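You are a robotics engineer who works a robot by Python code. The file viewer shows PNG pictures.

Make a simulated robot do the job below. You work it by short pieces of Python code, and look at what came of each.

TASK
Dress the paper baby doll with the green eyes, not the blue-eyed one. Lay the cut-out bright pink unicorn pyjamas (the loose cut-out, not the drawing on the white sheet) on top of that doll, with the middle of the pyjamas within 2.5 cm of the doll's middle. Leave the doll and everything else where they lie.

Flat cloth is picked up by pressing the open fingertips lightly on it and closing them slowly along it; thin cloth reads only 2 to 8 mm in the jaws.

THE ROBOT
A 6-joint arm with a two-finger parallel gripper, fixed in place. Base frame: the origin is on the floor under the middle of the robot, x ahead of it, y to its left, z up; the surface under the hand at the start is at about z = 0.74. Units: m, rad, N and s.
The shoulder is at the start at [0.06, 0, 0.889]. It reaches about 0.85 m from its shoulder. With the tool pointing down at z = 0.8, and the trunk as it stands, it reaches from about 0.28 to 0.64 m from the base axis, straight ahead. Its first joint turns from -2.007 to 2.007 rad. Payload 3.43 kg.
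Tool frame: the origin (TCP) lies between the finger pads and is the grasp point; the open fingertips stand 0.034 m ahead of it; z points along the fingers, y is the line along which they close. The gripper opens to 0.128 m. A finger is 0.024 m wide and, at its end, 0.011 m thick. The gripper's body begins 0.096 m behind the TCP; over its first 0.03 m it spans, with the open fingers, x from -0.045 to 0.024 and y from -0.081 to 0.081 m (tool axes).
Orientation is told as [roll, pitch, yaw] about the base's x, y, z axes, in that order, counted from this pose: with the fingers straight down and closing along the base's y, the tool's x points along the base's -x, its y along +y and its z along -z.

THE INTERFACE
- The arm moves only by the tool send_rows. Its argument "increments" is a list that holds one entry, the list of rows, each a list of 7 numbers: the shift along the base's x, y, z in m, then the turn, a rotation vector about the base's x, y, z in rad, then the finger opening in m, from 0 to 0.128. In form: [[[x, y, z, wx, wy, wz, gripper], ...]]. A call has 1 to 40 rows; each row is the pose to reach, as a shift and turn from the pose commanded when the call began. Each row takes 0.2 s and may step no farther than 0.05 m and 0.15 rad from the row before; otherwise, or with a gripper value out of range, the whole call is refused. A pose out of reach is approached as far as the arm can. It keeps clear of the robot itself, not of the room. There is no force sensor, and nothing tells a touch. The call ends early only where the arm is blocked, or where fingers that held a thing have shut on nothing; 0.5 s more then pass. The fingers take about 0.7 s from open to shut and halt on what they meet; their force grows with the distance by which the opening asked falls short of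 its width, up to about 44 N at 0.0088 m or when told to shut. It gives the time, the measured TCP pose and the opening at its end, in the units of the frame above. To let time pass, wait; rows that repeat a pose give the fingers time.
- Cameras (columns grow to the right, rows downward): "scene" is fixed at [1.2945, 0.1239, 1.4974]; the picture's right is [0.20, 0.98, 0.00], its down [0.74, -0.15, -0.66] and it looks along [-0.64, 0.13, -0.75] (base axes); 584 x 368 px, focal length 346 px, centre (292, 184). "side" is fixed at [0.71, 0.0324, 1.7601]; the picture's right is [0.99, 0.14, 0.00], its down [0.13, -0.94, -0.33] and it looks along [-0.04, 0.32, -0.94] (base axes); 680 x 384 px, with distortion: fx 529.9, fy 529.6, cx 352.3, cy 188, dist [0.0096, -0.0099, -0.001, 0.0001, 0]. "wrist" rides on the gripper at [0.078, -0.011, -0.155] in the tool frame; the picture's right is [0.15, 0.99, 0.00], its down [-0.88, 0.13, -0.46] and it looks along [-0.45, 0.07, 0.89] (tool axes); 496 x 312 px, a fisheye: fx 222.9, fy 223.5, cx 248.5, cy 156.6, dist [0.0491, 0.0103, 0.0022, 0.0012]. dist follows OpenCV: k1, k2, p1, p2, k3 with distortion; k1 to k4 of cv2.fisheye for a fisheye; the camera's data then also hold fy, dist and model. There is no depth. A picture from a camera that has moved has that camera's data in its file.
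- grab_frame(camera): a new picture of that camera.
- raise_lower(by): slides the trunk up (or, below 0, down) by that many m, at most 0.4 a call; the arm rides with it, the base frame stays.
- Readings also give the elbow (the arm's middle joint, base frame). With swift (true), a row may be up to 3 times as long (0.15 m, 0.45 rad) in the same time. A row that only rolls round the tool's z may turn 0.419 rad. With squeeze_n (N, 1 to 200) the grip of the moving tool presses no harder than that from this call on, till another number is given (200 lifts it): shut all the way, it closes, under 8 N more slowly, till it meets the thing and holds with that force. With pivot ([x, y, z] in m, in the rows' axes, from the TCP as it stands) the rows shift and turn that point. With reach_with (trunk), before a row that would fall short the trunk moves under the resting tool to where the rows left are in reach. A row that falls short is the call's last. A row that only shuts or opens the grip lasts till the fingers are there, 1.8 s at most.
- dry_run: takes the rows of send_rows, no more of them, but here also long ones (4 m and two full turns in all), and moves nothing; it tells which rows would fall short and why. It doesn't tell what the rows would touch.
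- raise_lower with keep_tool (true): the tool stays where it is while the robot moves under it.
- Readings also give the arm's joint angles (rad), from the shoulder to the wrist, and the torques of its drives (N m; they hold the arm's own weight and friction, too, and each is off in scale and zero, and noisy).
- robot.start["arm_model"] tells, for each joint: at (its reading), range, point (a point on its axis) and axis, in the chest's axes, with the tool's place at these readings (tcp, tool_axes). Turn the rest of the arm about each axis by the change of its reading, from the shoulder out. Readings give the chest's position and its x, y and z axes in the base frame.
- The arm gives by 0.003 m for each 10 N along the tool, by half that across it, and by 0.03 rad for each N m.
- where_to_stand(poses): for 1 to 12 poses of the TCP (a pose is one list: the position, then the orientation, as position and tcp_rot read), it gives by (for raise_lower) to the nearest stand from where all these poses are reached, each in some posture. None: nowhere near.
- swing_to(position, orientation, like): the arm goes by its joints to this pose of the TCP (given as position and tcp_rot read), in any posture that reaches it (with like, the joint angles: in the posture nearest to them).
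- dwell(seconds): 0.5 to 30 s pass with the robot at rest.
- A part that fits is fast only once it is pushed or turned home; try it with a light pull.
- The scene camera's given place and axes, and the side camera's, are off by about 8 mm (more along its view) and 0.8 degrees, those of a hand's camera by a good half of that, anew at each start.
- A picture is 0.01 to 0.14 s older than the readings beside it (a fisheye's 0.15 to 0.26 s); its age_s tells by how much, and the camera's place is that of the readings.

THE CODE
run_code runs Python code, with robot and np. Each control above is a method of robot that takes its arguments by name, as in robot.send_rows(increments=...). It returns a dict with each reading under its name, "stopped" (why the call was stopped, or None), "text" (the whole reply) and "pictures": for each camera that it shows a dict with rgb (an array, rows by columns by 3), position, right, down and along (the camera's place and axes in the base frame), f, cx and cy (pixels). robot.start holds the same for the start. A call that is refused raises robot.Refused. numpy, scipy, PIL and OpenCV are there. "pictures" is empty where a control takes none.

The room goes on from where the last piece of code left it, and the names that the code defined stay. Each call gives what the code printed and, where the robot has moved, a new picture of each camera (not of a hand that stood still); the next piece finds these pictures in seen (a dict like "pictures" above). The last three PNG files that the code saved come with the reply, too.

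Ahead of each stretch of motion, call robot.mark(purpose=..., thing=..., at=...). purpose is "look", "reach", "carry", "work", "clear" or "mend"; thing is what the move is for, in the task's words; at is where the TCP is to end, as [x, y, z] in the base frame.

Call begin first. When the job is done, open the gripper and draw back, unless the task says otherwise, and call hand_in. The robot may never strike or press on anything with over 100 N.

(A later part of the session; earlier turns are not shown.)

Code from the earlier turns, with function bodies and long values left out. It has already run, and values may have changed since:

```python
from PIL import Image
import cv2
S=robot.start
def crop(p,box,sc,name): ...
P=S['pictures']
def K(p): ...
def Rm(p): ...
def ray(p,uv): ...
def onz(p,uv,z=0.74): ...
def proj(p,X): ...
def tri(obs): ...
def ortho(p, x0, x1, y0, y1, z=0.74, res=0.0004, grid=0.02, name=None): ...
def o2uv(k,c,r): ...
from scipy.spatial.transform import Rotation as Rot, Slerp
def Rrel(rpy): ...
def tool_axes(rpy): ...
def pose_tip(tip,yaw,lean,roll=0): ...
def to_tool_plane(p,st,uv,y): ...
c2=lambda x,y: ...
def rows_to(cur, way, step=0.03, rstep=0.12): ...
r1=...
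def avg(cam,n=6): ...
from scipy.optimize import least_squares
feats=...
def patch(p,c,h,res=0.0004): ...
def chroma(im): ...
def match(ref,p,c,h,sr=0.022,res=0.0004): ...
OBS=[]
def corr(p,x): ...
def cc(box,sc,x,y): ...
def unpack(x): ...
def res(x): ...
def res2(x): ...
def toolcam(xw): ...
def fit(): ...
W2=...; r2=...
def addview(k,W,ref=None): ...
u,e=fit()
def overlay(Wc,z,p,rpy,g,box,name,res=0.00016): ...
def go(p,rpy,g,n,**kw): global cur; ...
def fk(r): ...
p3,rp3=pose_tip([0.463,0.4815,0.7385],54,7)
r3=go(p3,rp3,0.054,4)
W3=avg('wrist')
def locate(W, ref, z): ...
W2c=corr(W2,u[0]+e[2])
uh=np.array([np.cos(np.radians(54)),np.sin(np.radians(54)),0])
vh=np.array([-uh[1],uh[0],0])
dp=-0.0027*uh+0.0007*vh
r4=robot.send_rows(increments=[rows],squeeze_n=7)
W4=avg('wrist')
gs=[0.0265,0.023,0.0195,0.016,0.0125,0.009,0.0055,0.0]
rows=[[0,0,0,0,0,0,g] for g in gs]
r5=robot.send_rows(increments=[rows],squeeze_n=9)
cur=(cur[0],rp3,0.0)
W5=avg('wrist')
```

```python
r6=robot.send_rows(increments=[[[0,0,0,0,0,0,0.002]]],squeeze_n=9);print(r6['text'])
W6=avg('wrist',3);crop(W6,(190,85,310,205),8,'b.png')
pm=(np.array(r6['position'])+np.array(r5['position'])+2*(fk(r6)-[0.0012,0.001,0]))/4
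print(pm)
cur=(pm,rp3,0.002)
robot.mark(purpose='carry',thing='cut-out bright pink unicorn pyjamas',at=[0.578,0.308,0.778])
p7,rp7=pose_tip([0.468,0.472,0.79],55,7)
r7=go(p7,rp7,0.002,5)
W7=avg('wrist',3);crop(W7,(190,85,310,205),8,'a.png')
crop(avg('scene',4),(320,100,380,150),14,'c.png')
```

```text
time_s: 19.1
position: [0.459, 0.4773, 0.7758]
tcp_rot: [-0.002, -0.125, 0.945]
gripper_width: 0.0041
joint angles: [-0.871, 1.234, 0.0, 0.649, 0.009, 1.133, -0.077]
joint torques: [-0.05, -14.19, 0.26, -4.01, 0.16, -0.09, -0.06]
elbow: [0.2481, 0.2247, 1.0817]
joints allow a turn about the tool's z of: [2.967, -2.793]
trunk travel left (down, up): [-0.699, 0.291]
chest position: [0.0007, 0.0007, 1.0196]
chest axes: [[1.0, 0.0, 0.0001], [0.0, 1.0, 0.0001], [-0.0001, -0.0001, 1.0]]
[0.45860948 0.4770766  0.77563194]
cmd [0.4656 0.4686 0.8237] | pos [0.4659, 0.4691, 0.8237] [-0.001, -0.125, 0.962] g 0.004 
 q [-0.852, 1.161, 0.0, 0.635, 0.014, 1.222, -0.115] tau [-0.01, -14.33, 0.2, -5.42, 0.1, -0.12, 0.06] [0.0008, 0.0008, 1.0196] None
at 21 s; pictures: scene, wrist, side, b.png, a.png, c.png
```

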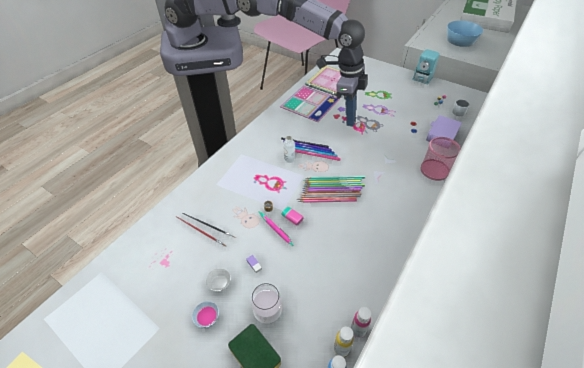

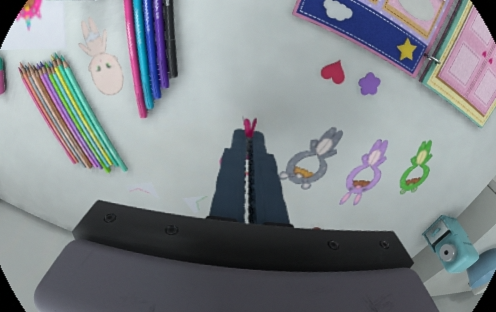

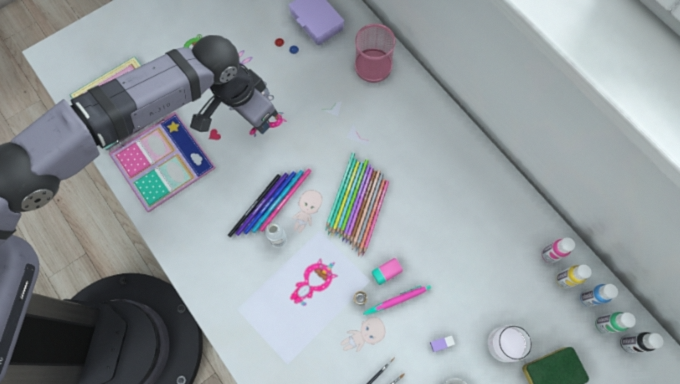

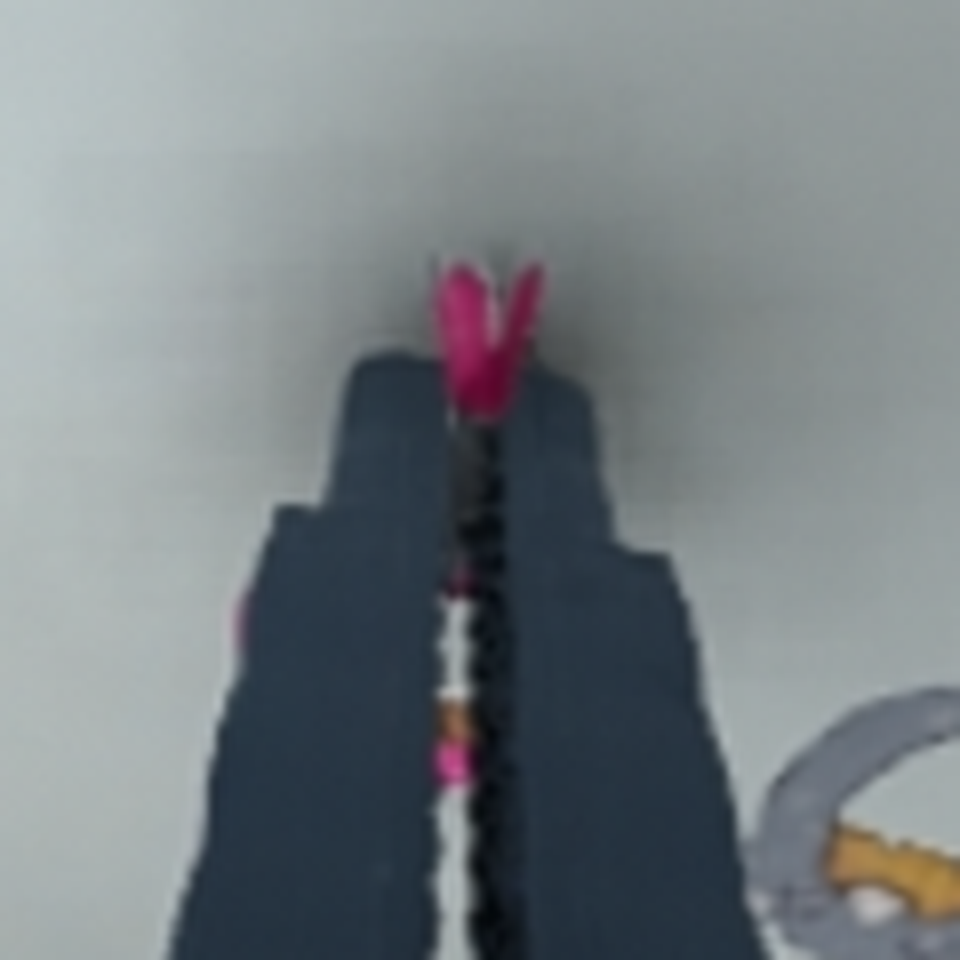

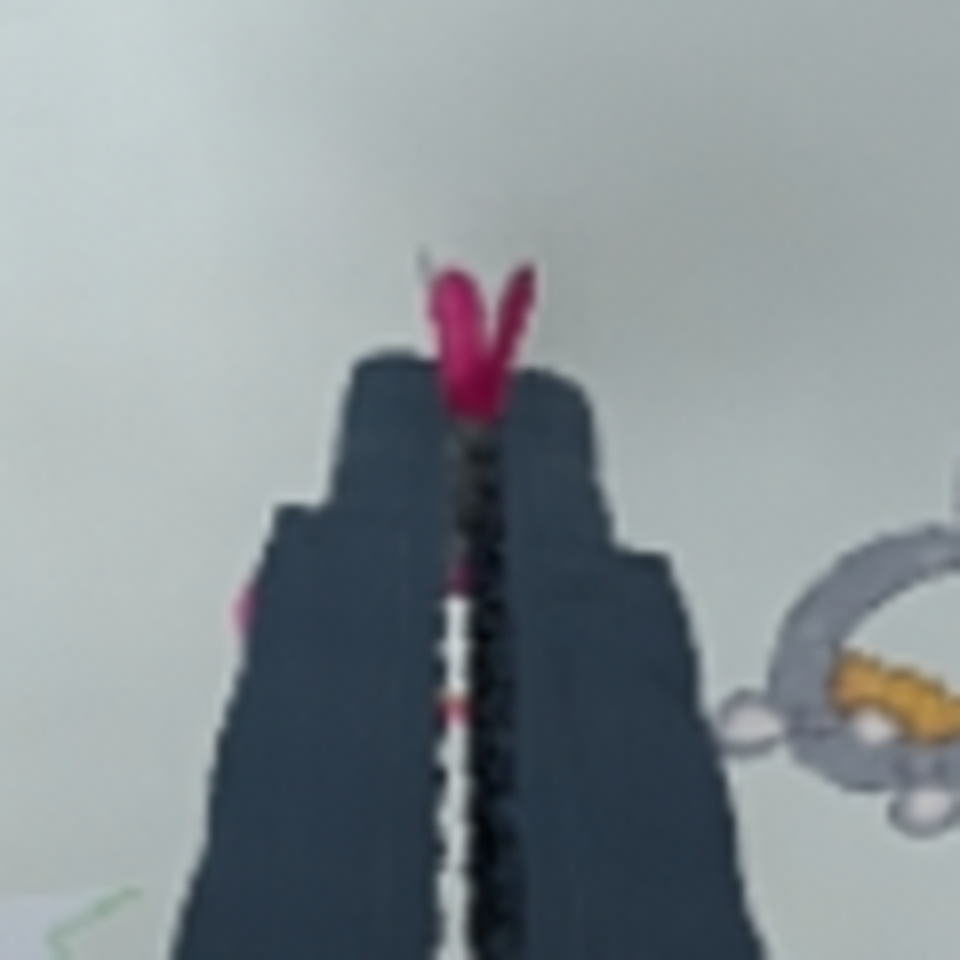

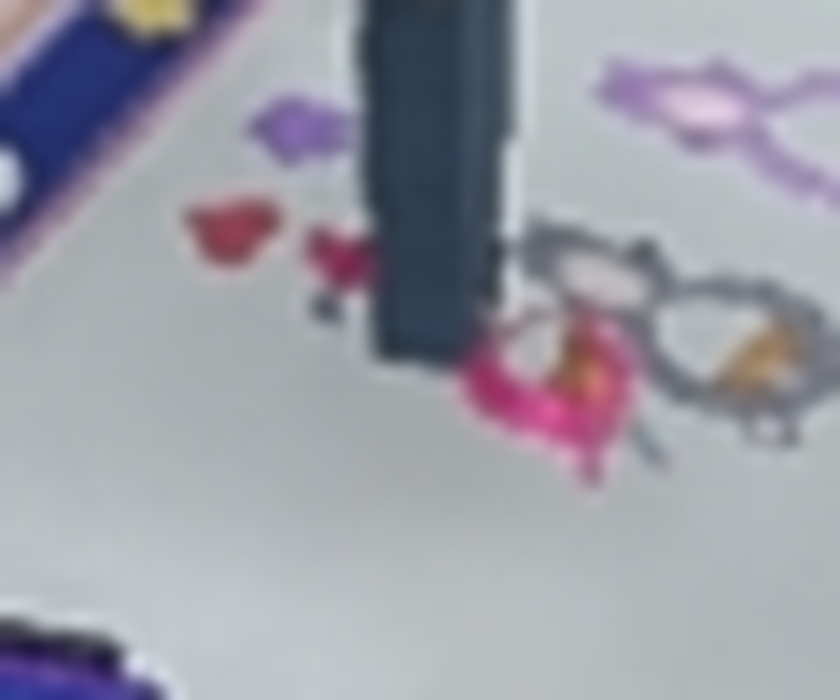

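```python
SC7=corr(avg('scene',6),u[1]);SD7=corr(avg('side',6),u[2])
crop(SD7,(240,95,300,145),16,'a.png')
crop(SC7,(335,110,375,140),22,'b.png')
A7=tool_axes(rp7)
for nm,uv in [('horn',cc((320,100),14,665,465)),('ear',cc((320,100),14,592,482))]:
    o=(SC7['position']-p7)@A7;d=(ray(SC7,uv)@A7)[0];y=0 if nm=='horn' else -0.022
    t=o+d*(y-o[1])/d[1];print(nm,t,p7+A7@t,(proj(SD7,p7+A7@t)-[240,95]+0.5)*16)
print('finger corners',(proj(SC7,[p7+A7@[a,-0.011,0.034] for a in(0.012,-0.012)])-[320,100]+0.5)*14)
Cc={'scene':corr(P['scene'],u[1]),'side':corr(P['side'],u[2]),'wrist':corr(P['wrist'],u[0]+e[0])}
print('bottle',tri([(Cc[k],o2uv(k,*v)) for k,v in dict(scene=(137,670),wrist=(408,731),side=(274,688)).items()]))
pf,rpf=pose_tip([0.5805,0.3135,0.742],78,7)
overlay(SD7,u[3],pf,rpf,0.05,(0.49,0.66,0.23,0.41),'c.png',res=0.0002)
```

```text
horn [-0.05752964  0.          0.06622688] [0.50300439 0.52199145 0.76502444] [[685.27839311 277.29055945]]
ear [-0.04644643 -0.022       0.0565721 ] [0.51404117 0.49939778 0.77325654] [[730.4376915  414.43656889]]
finger corners [[356.66950854 332.86198321]
 [458.90555136 348.99488025]]
bottle (array([0.53932317, 0.25853705, 0.8226205 ]), [array([-0.3,  0.5]), array([-0. ,  0.5]), array([-0.7, -0.6])])
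at 21 s; pictures: a.png, b.png, c.png
```

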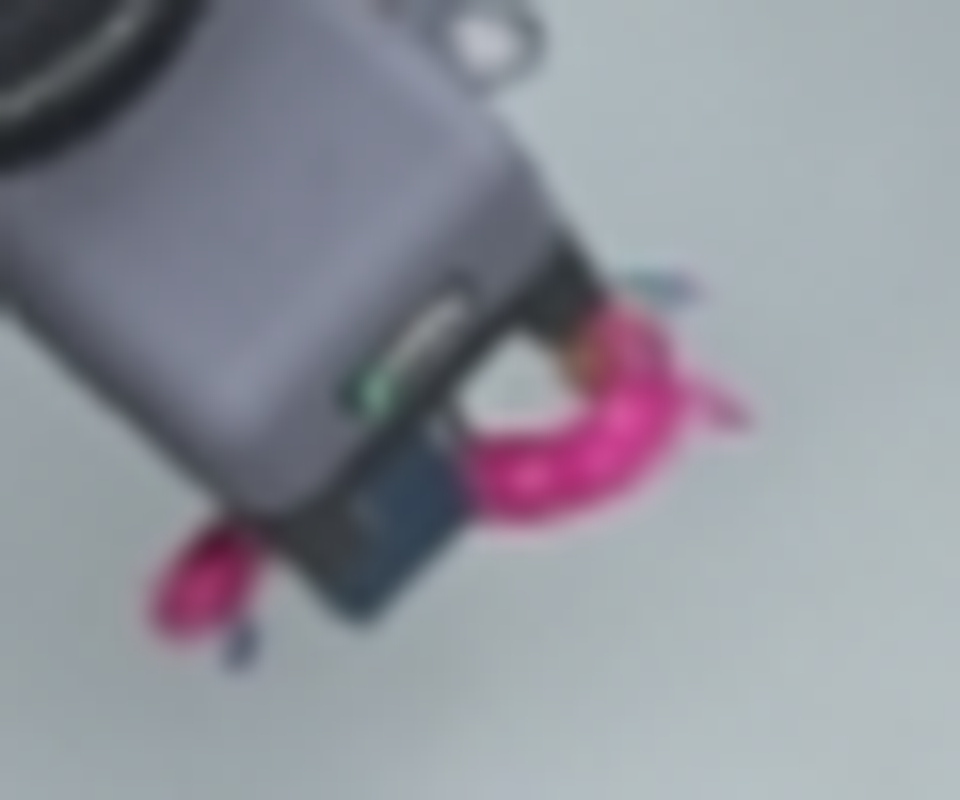

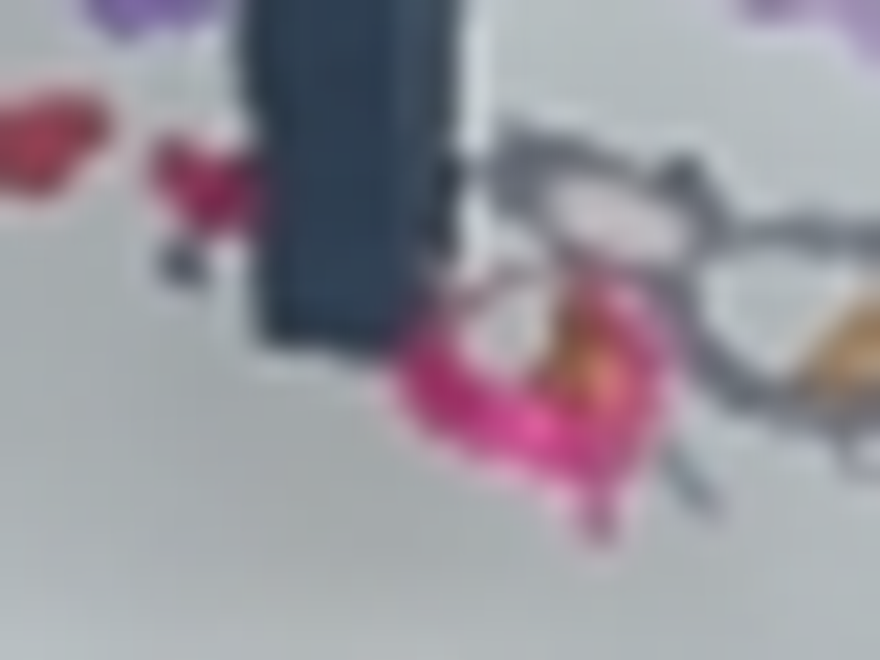

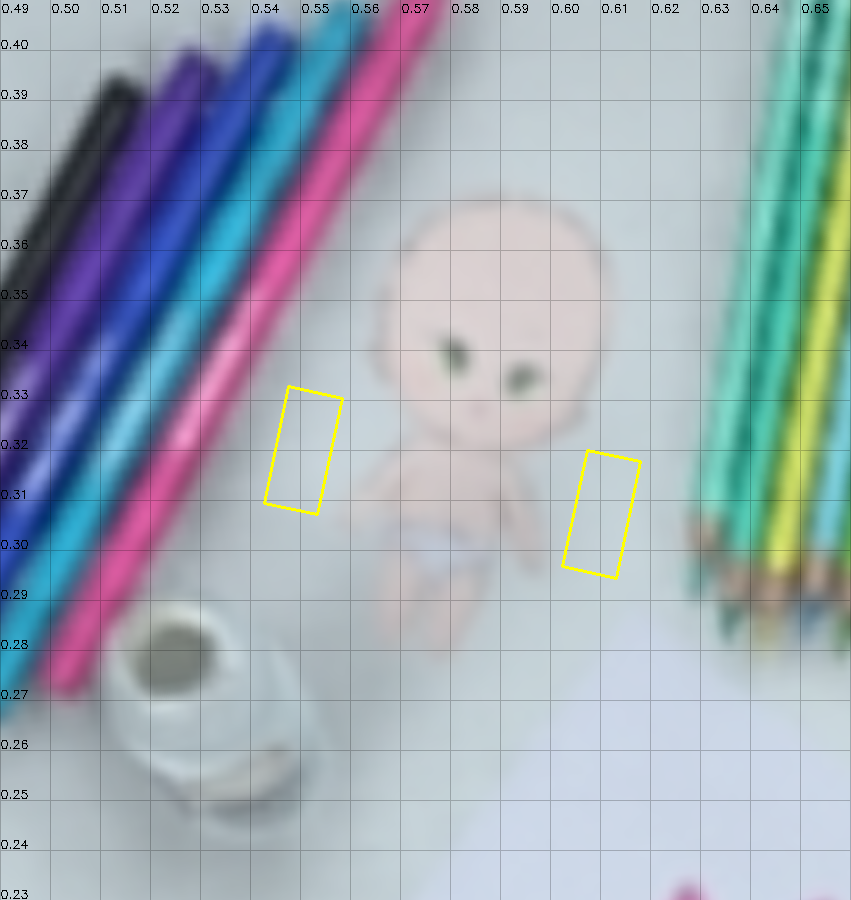

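```python
def bez(Ps,t):
    Ps=[np.array(p,float) for p in Ps]
    while len(Ps)>1: Ps=[a+(b-a)*t for a,b in zip(Ps,Ps[1:])]
    return Ps[0]
way=[];N=12
for i in range(1,N+1):
    t=i/N;s=0.3*t+0.7*(3*t*t-2*t**3)
    tip=bez([[0.468,0.472,0.79],[0.50,0.44,0.81],[0.58,0.36,0.81],[0.5825,0.326,0.774]],s)
    p,rp=pose_tip(tip,55+24*s,7);way.append((p,rp,0.002,1))
rows=rows_to(cur,way)
print([round(float(np.linalg.norm(p-0.251*tool_axes(rp)[:,2]-[0.06,0,1.019])),3) for p,rp,_,_ in way])
d=robot.dry_run(increments=[rows]);print(d['text'])
if 'every row' in d['text']:
    r8=robot.send_rows(increments=[rows]);print(r8['text']);cur=way[-1][:3];print(cur)
    W8=avg('wrist',4);crop(W8,(180,70,320,210),7,'a.png')
    crop(avg('scene',4),(275,125,345,185),14,'b.png')
    pf,rpf=pose_tip([0.580,0.312,0.746],79,7)
    overlay(corr(W8,u[0]),u[3],pf,rpf,0.05,(0.49,0.66,0.23,0.41),'c.png',res=0.0002)
```

```text
[0.592, 0.592, 0.592, 0.592, 0.593, 0.595, 0.596, 0.598, 0.598, 0.597, 0.595, 0.594]
every row is in reach
time_s: 23.3
position: [0.5817, 0.3207, 0.8066]
tcp_rot: [-0.005, -0.13, 1.382]
gripper_width: 0.0041
joint angles: [-0.513, 1.189, 0.0, 0.634, 0.099, 1.234, -0.897]
joint torques: [-0.64, -14.59, 0.16, -5.02, 0.14, -0.07, 0.01]
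elbow: [0.3102, 0.1395, 1.0979]
joints allow a turn about the tool's z of: [3.84, -2.094]
trunk travel left (down, up): [-0.699, 0.291]
chest position: [0.0009, 0.0007, 1.0196]
chest axes: [[1.0, 0.0, -0.0001], [0.0, 1.0, 0.0001], [0.0001, -0.0001, 1.0]]
(array([0.58170937, 0.32193257, 0.80774657]), [np.float64(0.0), np.float64(-0.12217304763960307), np.float64(1.3788101090755203)], 0.002)
at 23 s; pictures: scene, wrist, side, a.png, b.png, c.png
```

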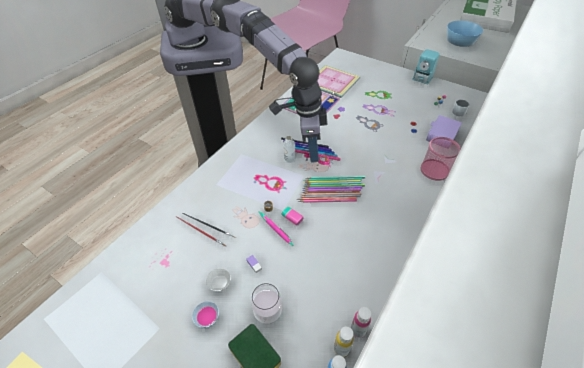

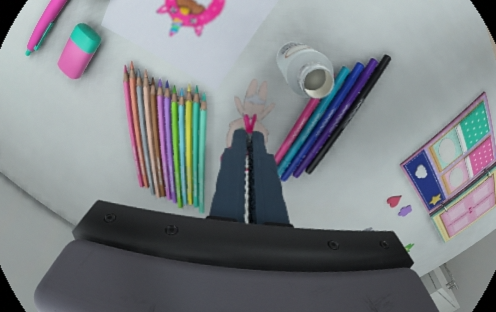

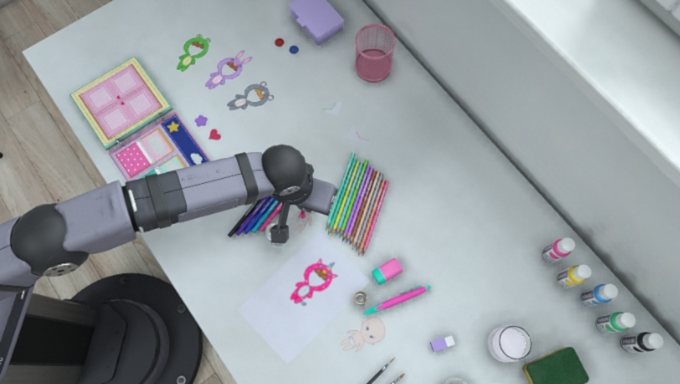

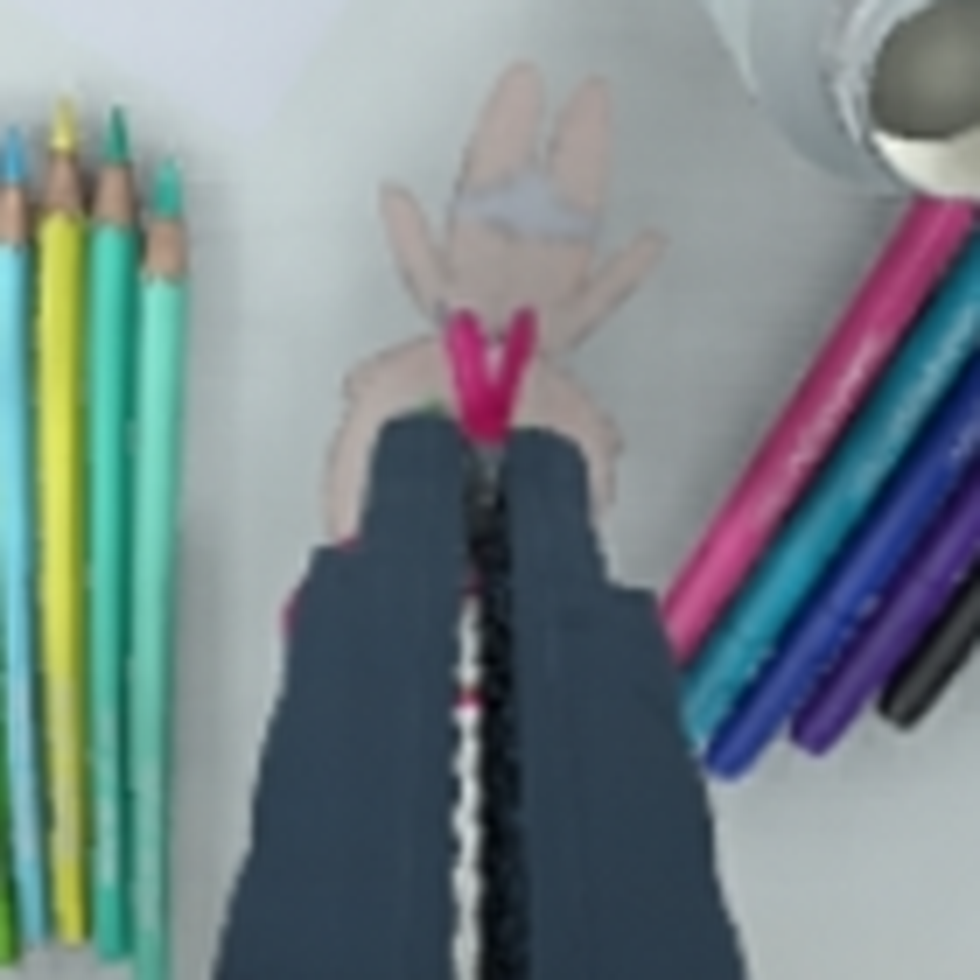

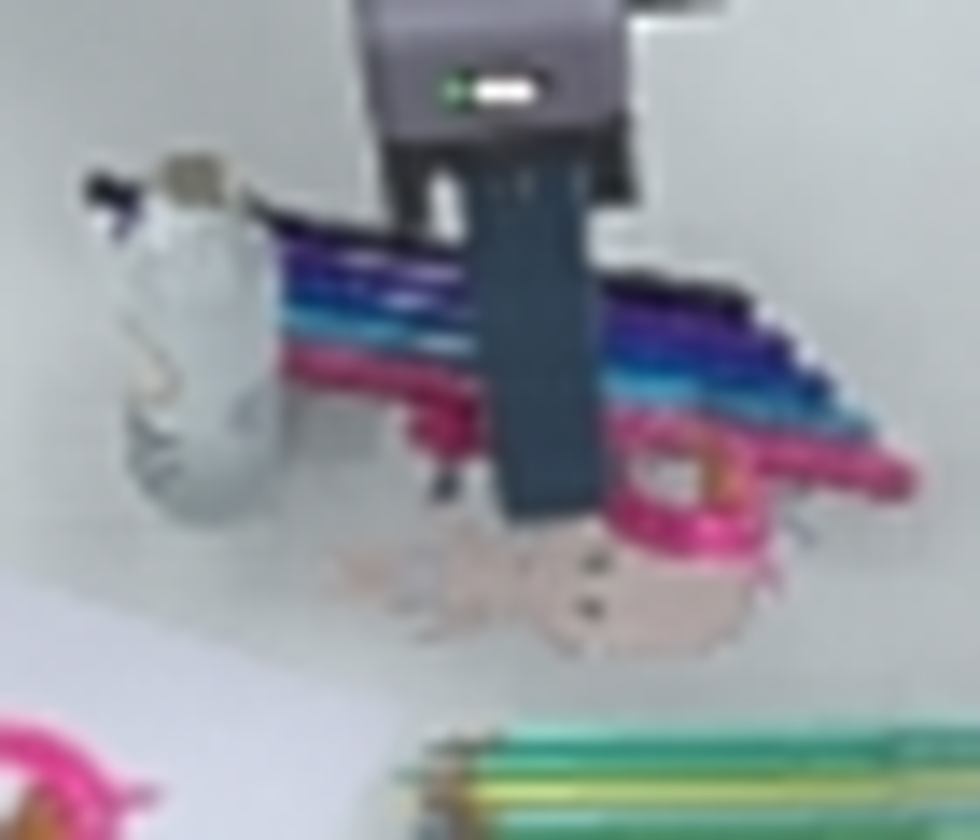

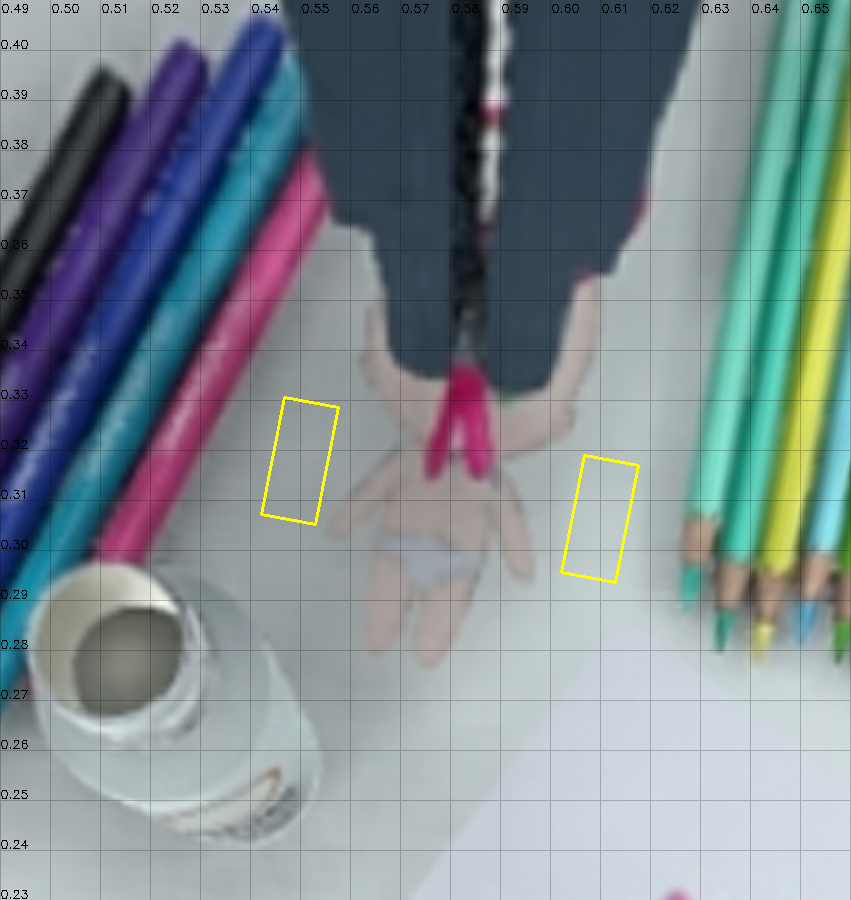

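```python
pf,rpf=pose_tip([0.579,0.311,0.7455],79,7)
r9=go(pf,rpf,0.002,6)
W9=avg('wrist',4);crop(W9,(180,70,320,210),7,'a.png')
crop(avg('scene',4),(275,125,345,185),14,'b.png')
```

```text
cmd [0.5782 0.3069 0.7792] | pos [0.5786, 0.3071, 0.78] [-0.008, -0.129, 1.38] g 0.0041 
 q [-0.494, 1.157, 0.0, 0.789, 0.106, 1.112, -0.929] tau [-0.29, -14.56, 0.23, -4.96, 0.2, -0.07, 0.06] [0.0008, 0.0008, 1.0196] None
at 25 s; pictures: scene, wrist, side, a.png, b.png
```

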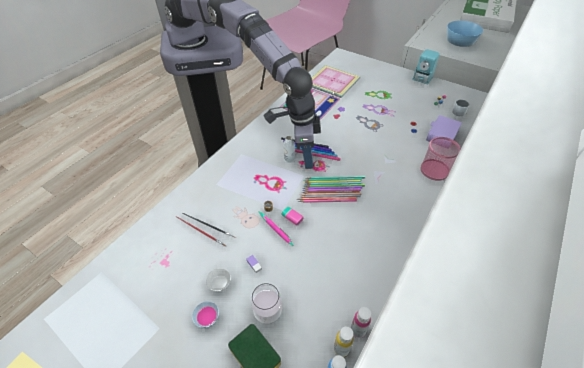

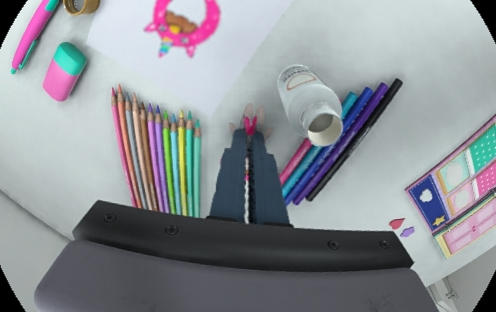

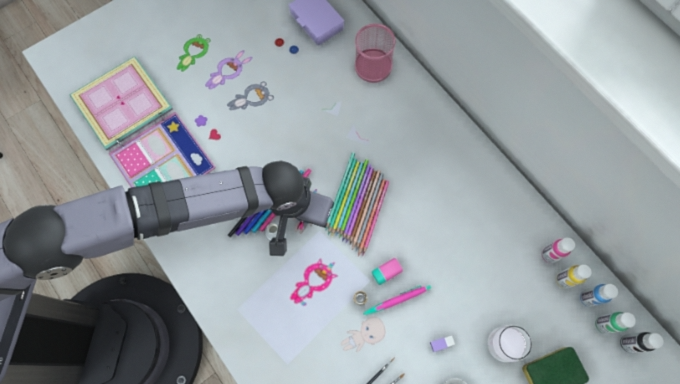

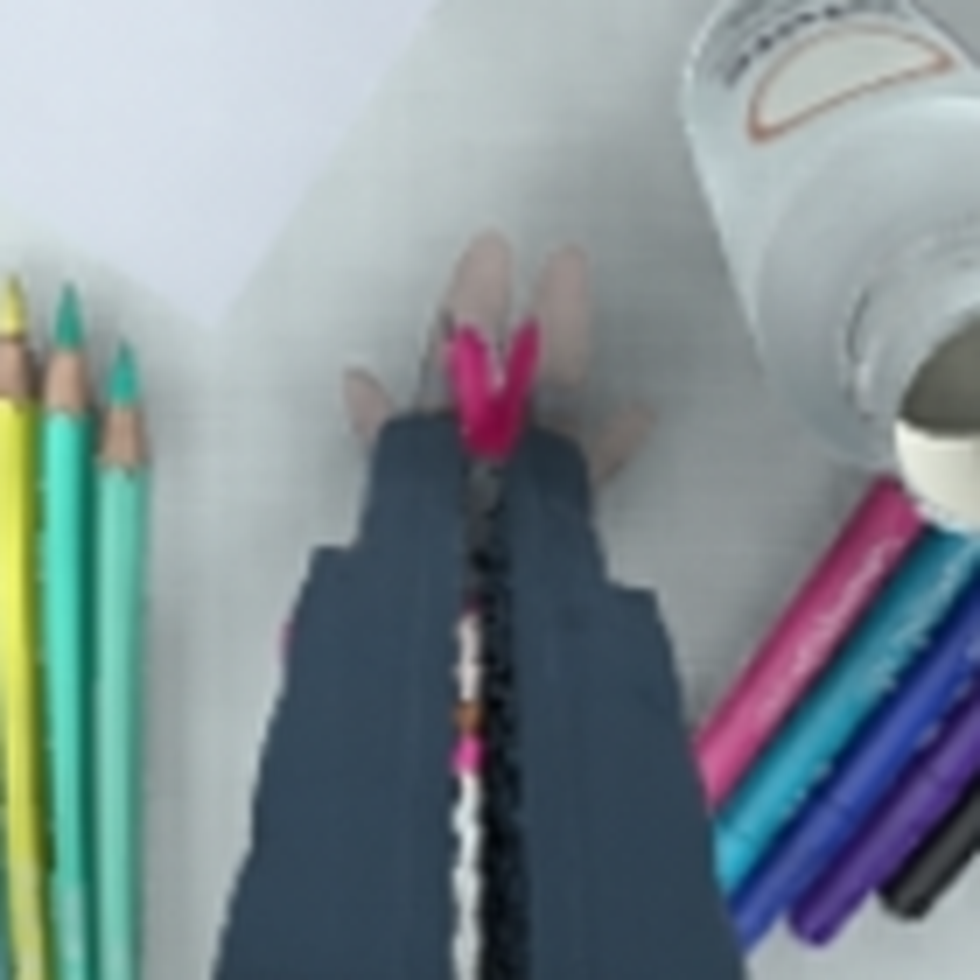

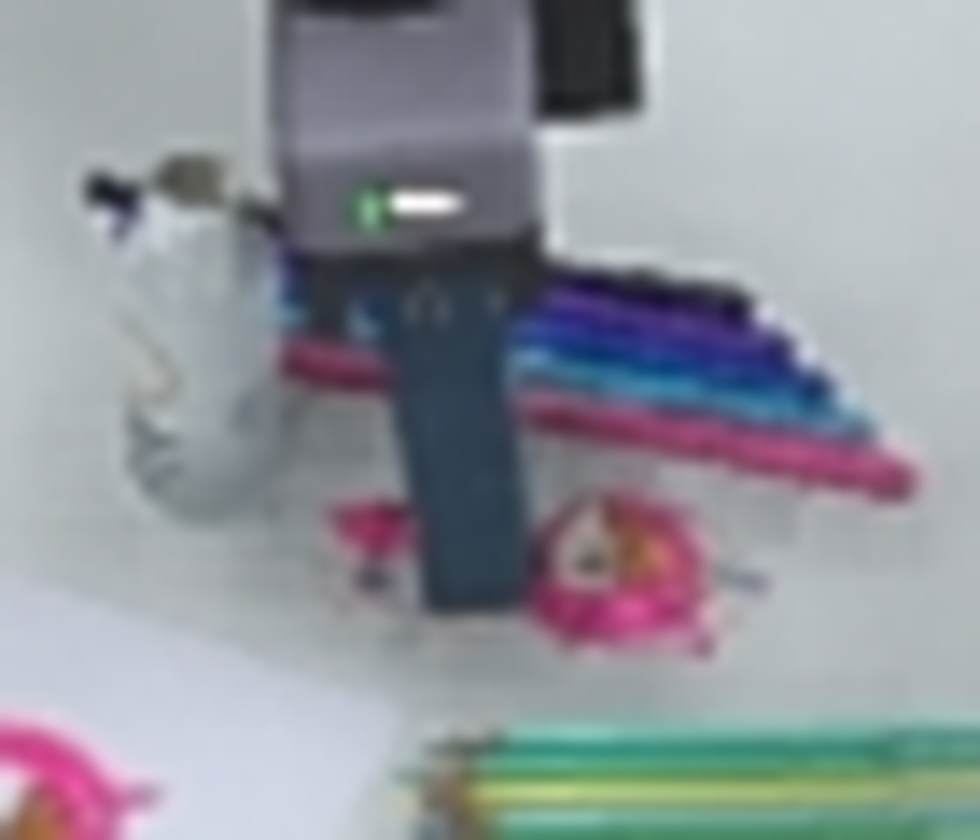

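```python
pe,rpe=pose_tip([0.47,0.33,0.90],70,7)
robot.mark(purpose='clear',thing='cut-out bright pink unicorn pyjamas',at=[float(v) for v in pe])
gs=np.linspace(0.008,0.048,11)
r10=robot.send_rows(increments=[[[0,0,0,0,0,0,float(g)] for g in gs]]);print(r10['text']);cur=(cur[0],cur[1],0.048)
W10=avg('wrist',4);crop(W10,(180,70,320,210),7,'a.png')
crop(avg('scene',4),(275,125,345,185),14,'b.png')
```

```text
time_s: 27.3
position: [0.579, 0.3073, 0.7797]
tcp_rot: [0.003, -0.128, 1.378]
gripper_width: 0.0479
joint angles: [-0.492, 1.169, 0.0, 0.764, 0.112, 1.129, -0.932]
joint torques: [-0.27, -14.41, 0.25, -5.04, 0.21, -0.1, -0.1]
elbow: [0.3125, 0.1359, 1.1035]
joints allow a turn about the tool's z of: [3.84, -2.094]
trunk travel left (down, up): [-0.699, 0.291]
chest position: [0.0008, 0.0008, 1.0196]
chest axes: [[1.0, 0.0, 0.0], [0.0, 1.0, 0.0], [0.0, 0.0, 1.0]]
at 27 s; pictures: scene, wrist, side, a.png, b.png
```

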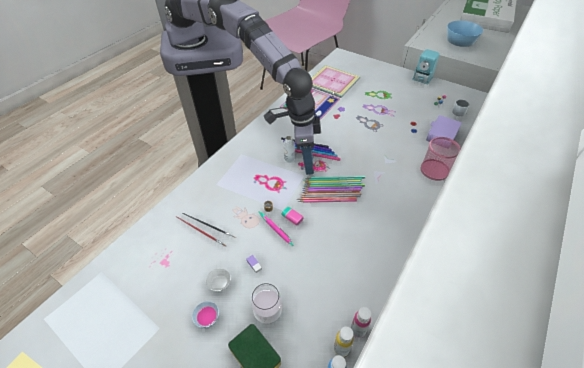

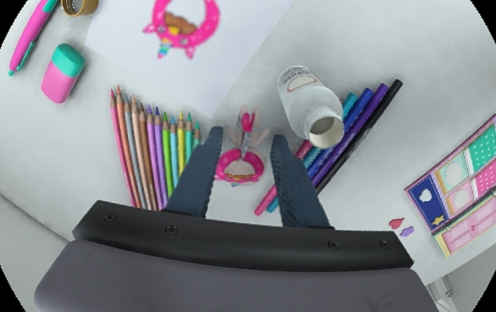

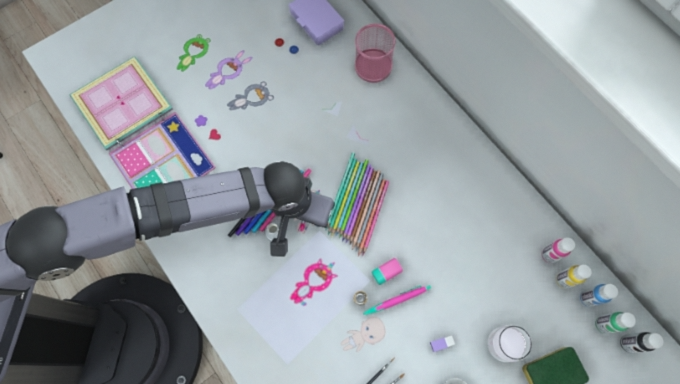

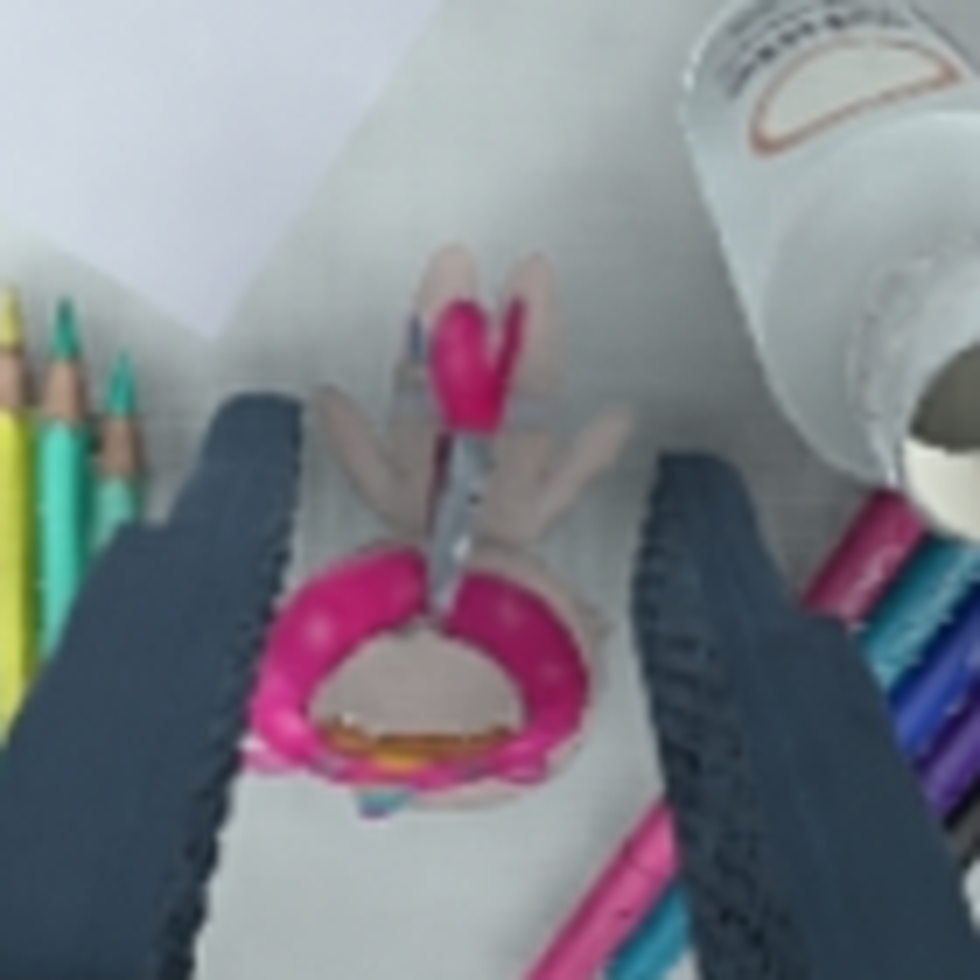

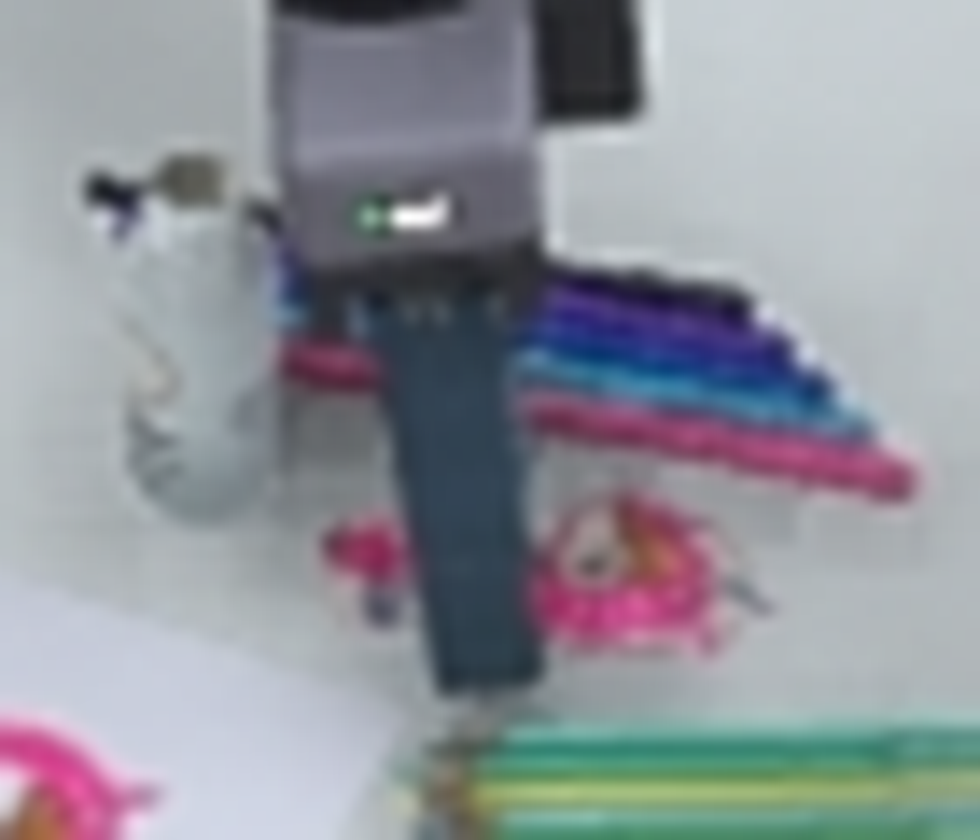

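```python
def cropg(p,box,sc,name,gam=0.7,sharp=0.8):
    a=p['rgb'].astype(np.float32);a=np.clip(a+sharp*(a-cv2.GaussianBlur(a,(0,0),1.0)),0,255)
    a=(255*(a/255)**gam).astype(np.uint8);crop({'rgb':a},box,sc,name)
import time;time.sleep(3)
W11=avg('wrist',12);cropg(W11,(208,98,280,192),12,'a.png')
SC11=avg('scene',12);cropg(SC11,(290,148,338,184),20,'b.png',1)
SD11=avg('side',12);cropg(SD11,(282,208,326,244),20,'c.png',1)
print(np.abs(W11['rgb'][100:190,215:270].astype(int)-W10['rgb'][100:190,215:270]).max())
```

```text
4
at 27 s; pictures: a.png, b.png, c.png
```

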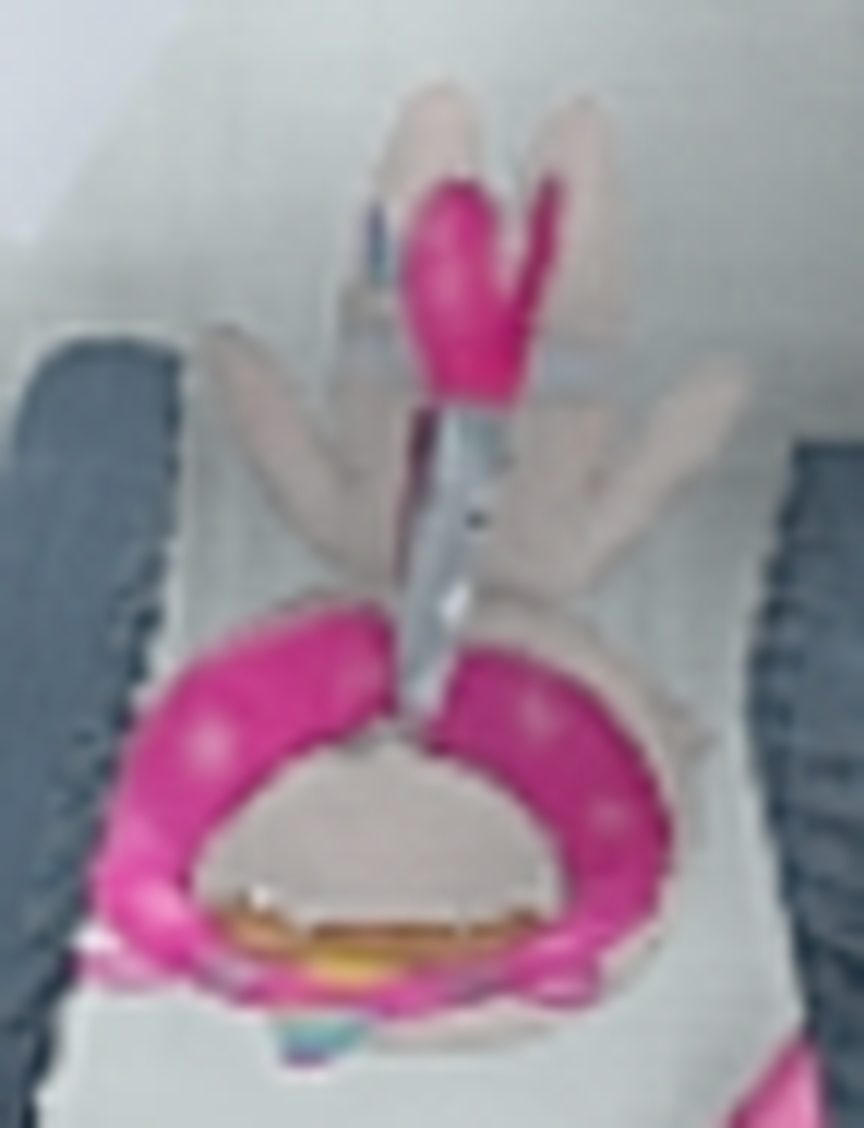

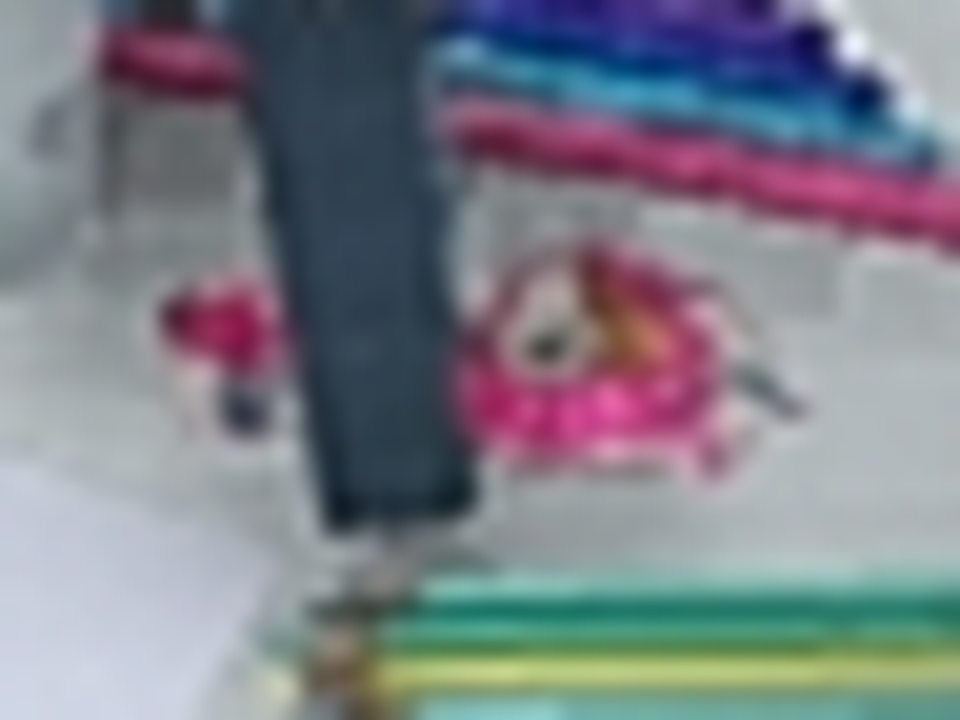

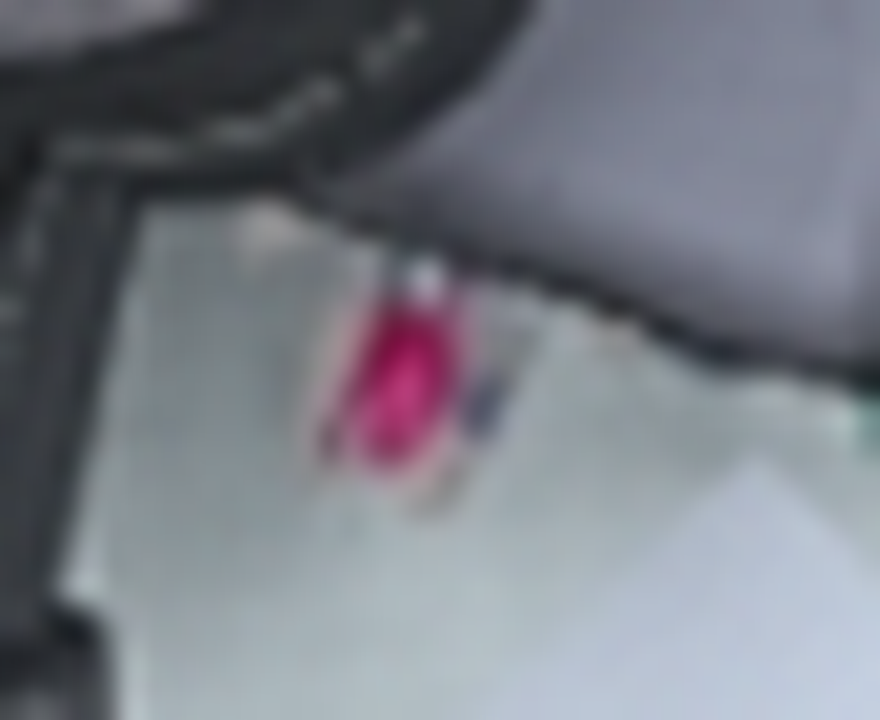

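```python
ims=[]
for W in (W8,W9,W11):
    q=corr(W,u[0]);a=q['rgb'].astype(np.float32)
    g=a.mean(2,keepdims=True);q['rgb']=np.clip((g+(a-g)*2.5)*1.25,0,255).astype(np.uint8)
    ims.append(ortho(q,0.545,0.635,0.265,0.39,z=0.737,res=0.00018,grid=0.01)[1])
Image.fromarray(np.hstack(ims)).save('a.png')
W11c=corr(W11,u[0]);SC11c=corr(SC11,u[1]);SD11c=corr(SD11,u[2])
wq=lambda x,y:(W11c,cc((208,98),12,x,y));sq=lambda x,y:(SC11c,cc((290,148),20,x,y));dq=lambda x,y:(SD11c,cc((282,208),20,x,y))
print('tail',tri([wq(378,240),sq(243,410),dq(483,408)]))
print('horn',tri([wq(305,1060),sq(803,412)]))
print('belly start',tri([wq(475,405),dq(420,298)]))
print('leg R tip',tri([wq(555,175),sq(165,310),dq(325,455)]))
print('bow',tri([wq(355,970),sq(650,345)]))
print('ear',tri([wq(85,965),sq(715,470)]))
```

```text
tail (array([0.58839049, 0.28913249, 0.73911521]), [array([-1.6, -1.5]), array([ 0.2, -0. ]), array([-0.6, -0.6])])
horn (array([0.60072214, 0.37421505, 0.7347742 ]), [array([-0.6, -1.4]), array([ 0.4, -0.4])])
belly start (array([0.58157171, 0.29624994, 0.75287292]), [array([-2.2, -1.5]), array([-0.9, -0.8])])
leg R tip (array([0.57494737, 0.27986586, 0.74928559]), [array([-1.9, -1.8]), array([ 0.1, -0.1]), array([-0.7, -0.6])])
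bow (array([0.59371063, 0.35172911, 0.74766909]), [array([-0.9, -2.1]), array([ 0.5, -0.6])])
ear (array([0.61780197, 0.35509656, 0.74350116]), [array([-0.5, -1.3]), array([ 0.3, -0.3])])
at 27 s; pictures: a.png
```

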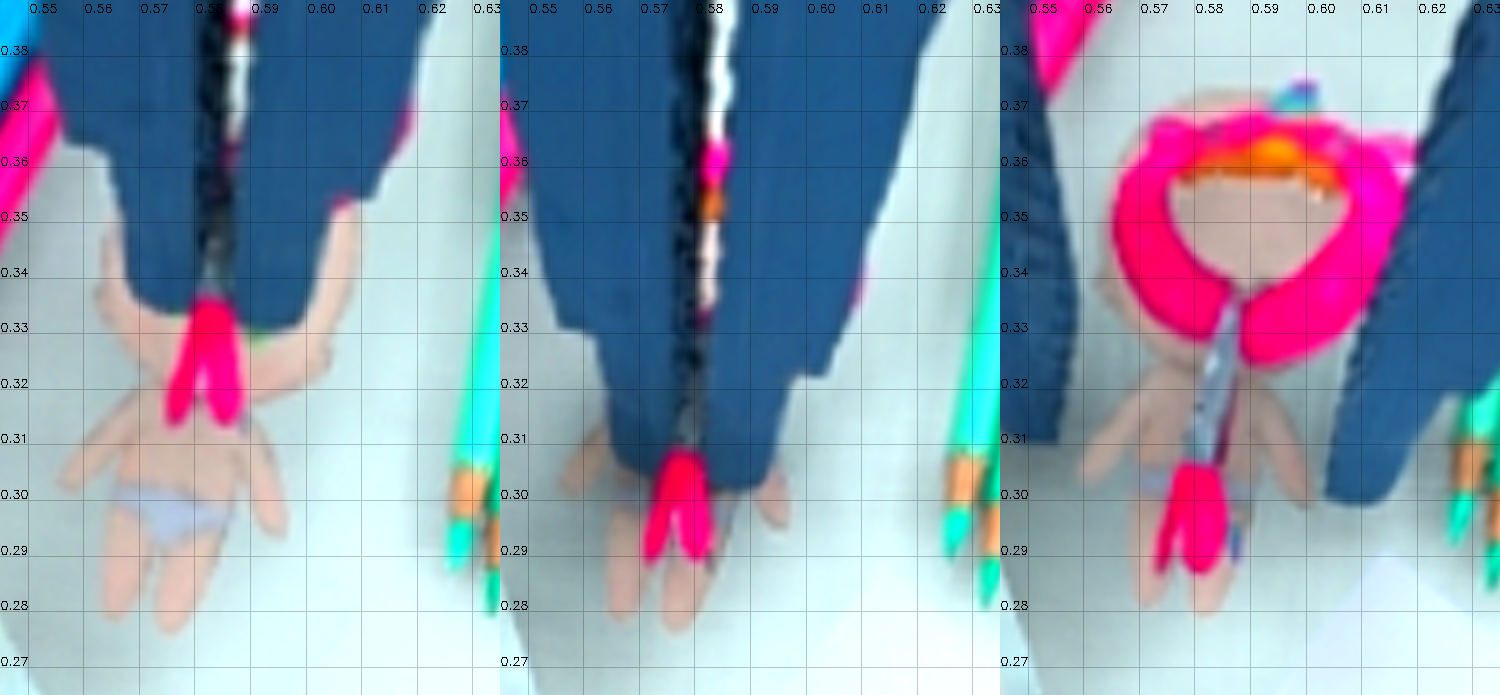

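```python
r=robot.dwell(seconds=2);print(r['text'])
W12=avg('wrist',8);cropg(W12,(208,98,280,192),12,'a.png')
print(np.abs(W12['rgb'][100:190,215:270].astype(int)-W11['rgb'][100:190,215:270]).max())
```

```text
time_s: 29.3
position: [0.579, 0.3073, 0.7797]
tcp_rot: [0.003, -0.128, 1.378]
gripper_width: 0.0479
joint angles: [-0.492, 1.169, 0.0, 0.764, 0.112, 1.129, -0.932]
joint torques: [-0.4, -14.18, 0.69, -4.69, 0.19, -0.07, 0.02]
elbow: [0.3125, 0.1359, 1.1035]
trunk travel left (down, up): [-0.699, 0.291]
chest position: [0.0008, 0.0008, 1.0196]
chest axes: [[1.0, 0.0, 0.0], [0.0, 1.0, 0.0], [0.0, 0.0, 1.0]]
87
at 29 s; pictures: scene, wrist, side, a.png
```

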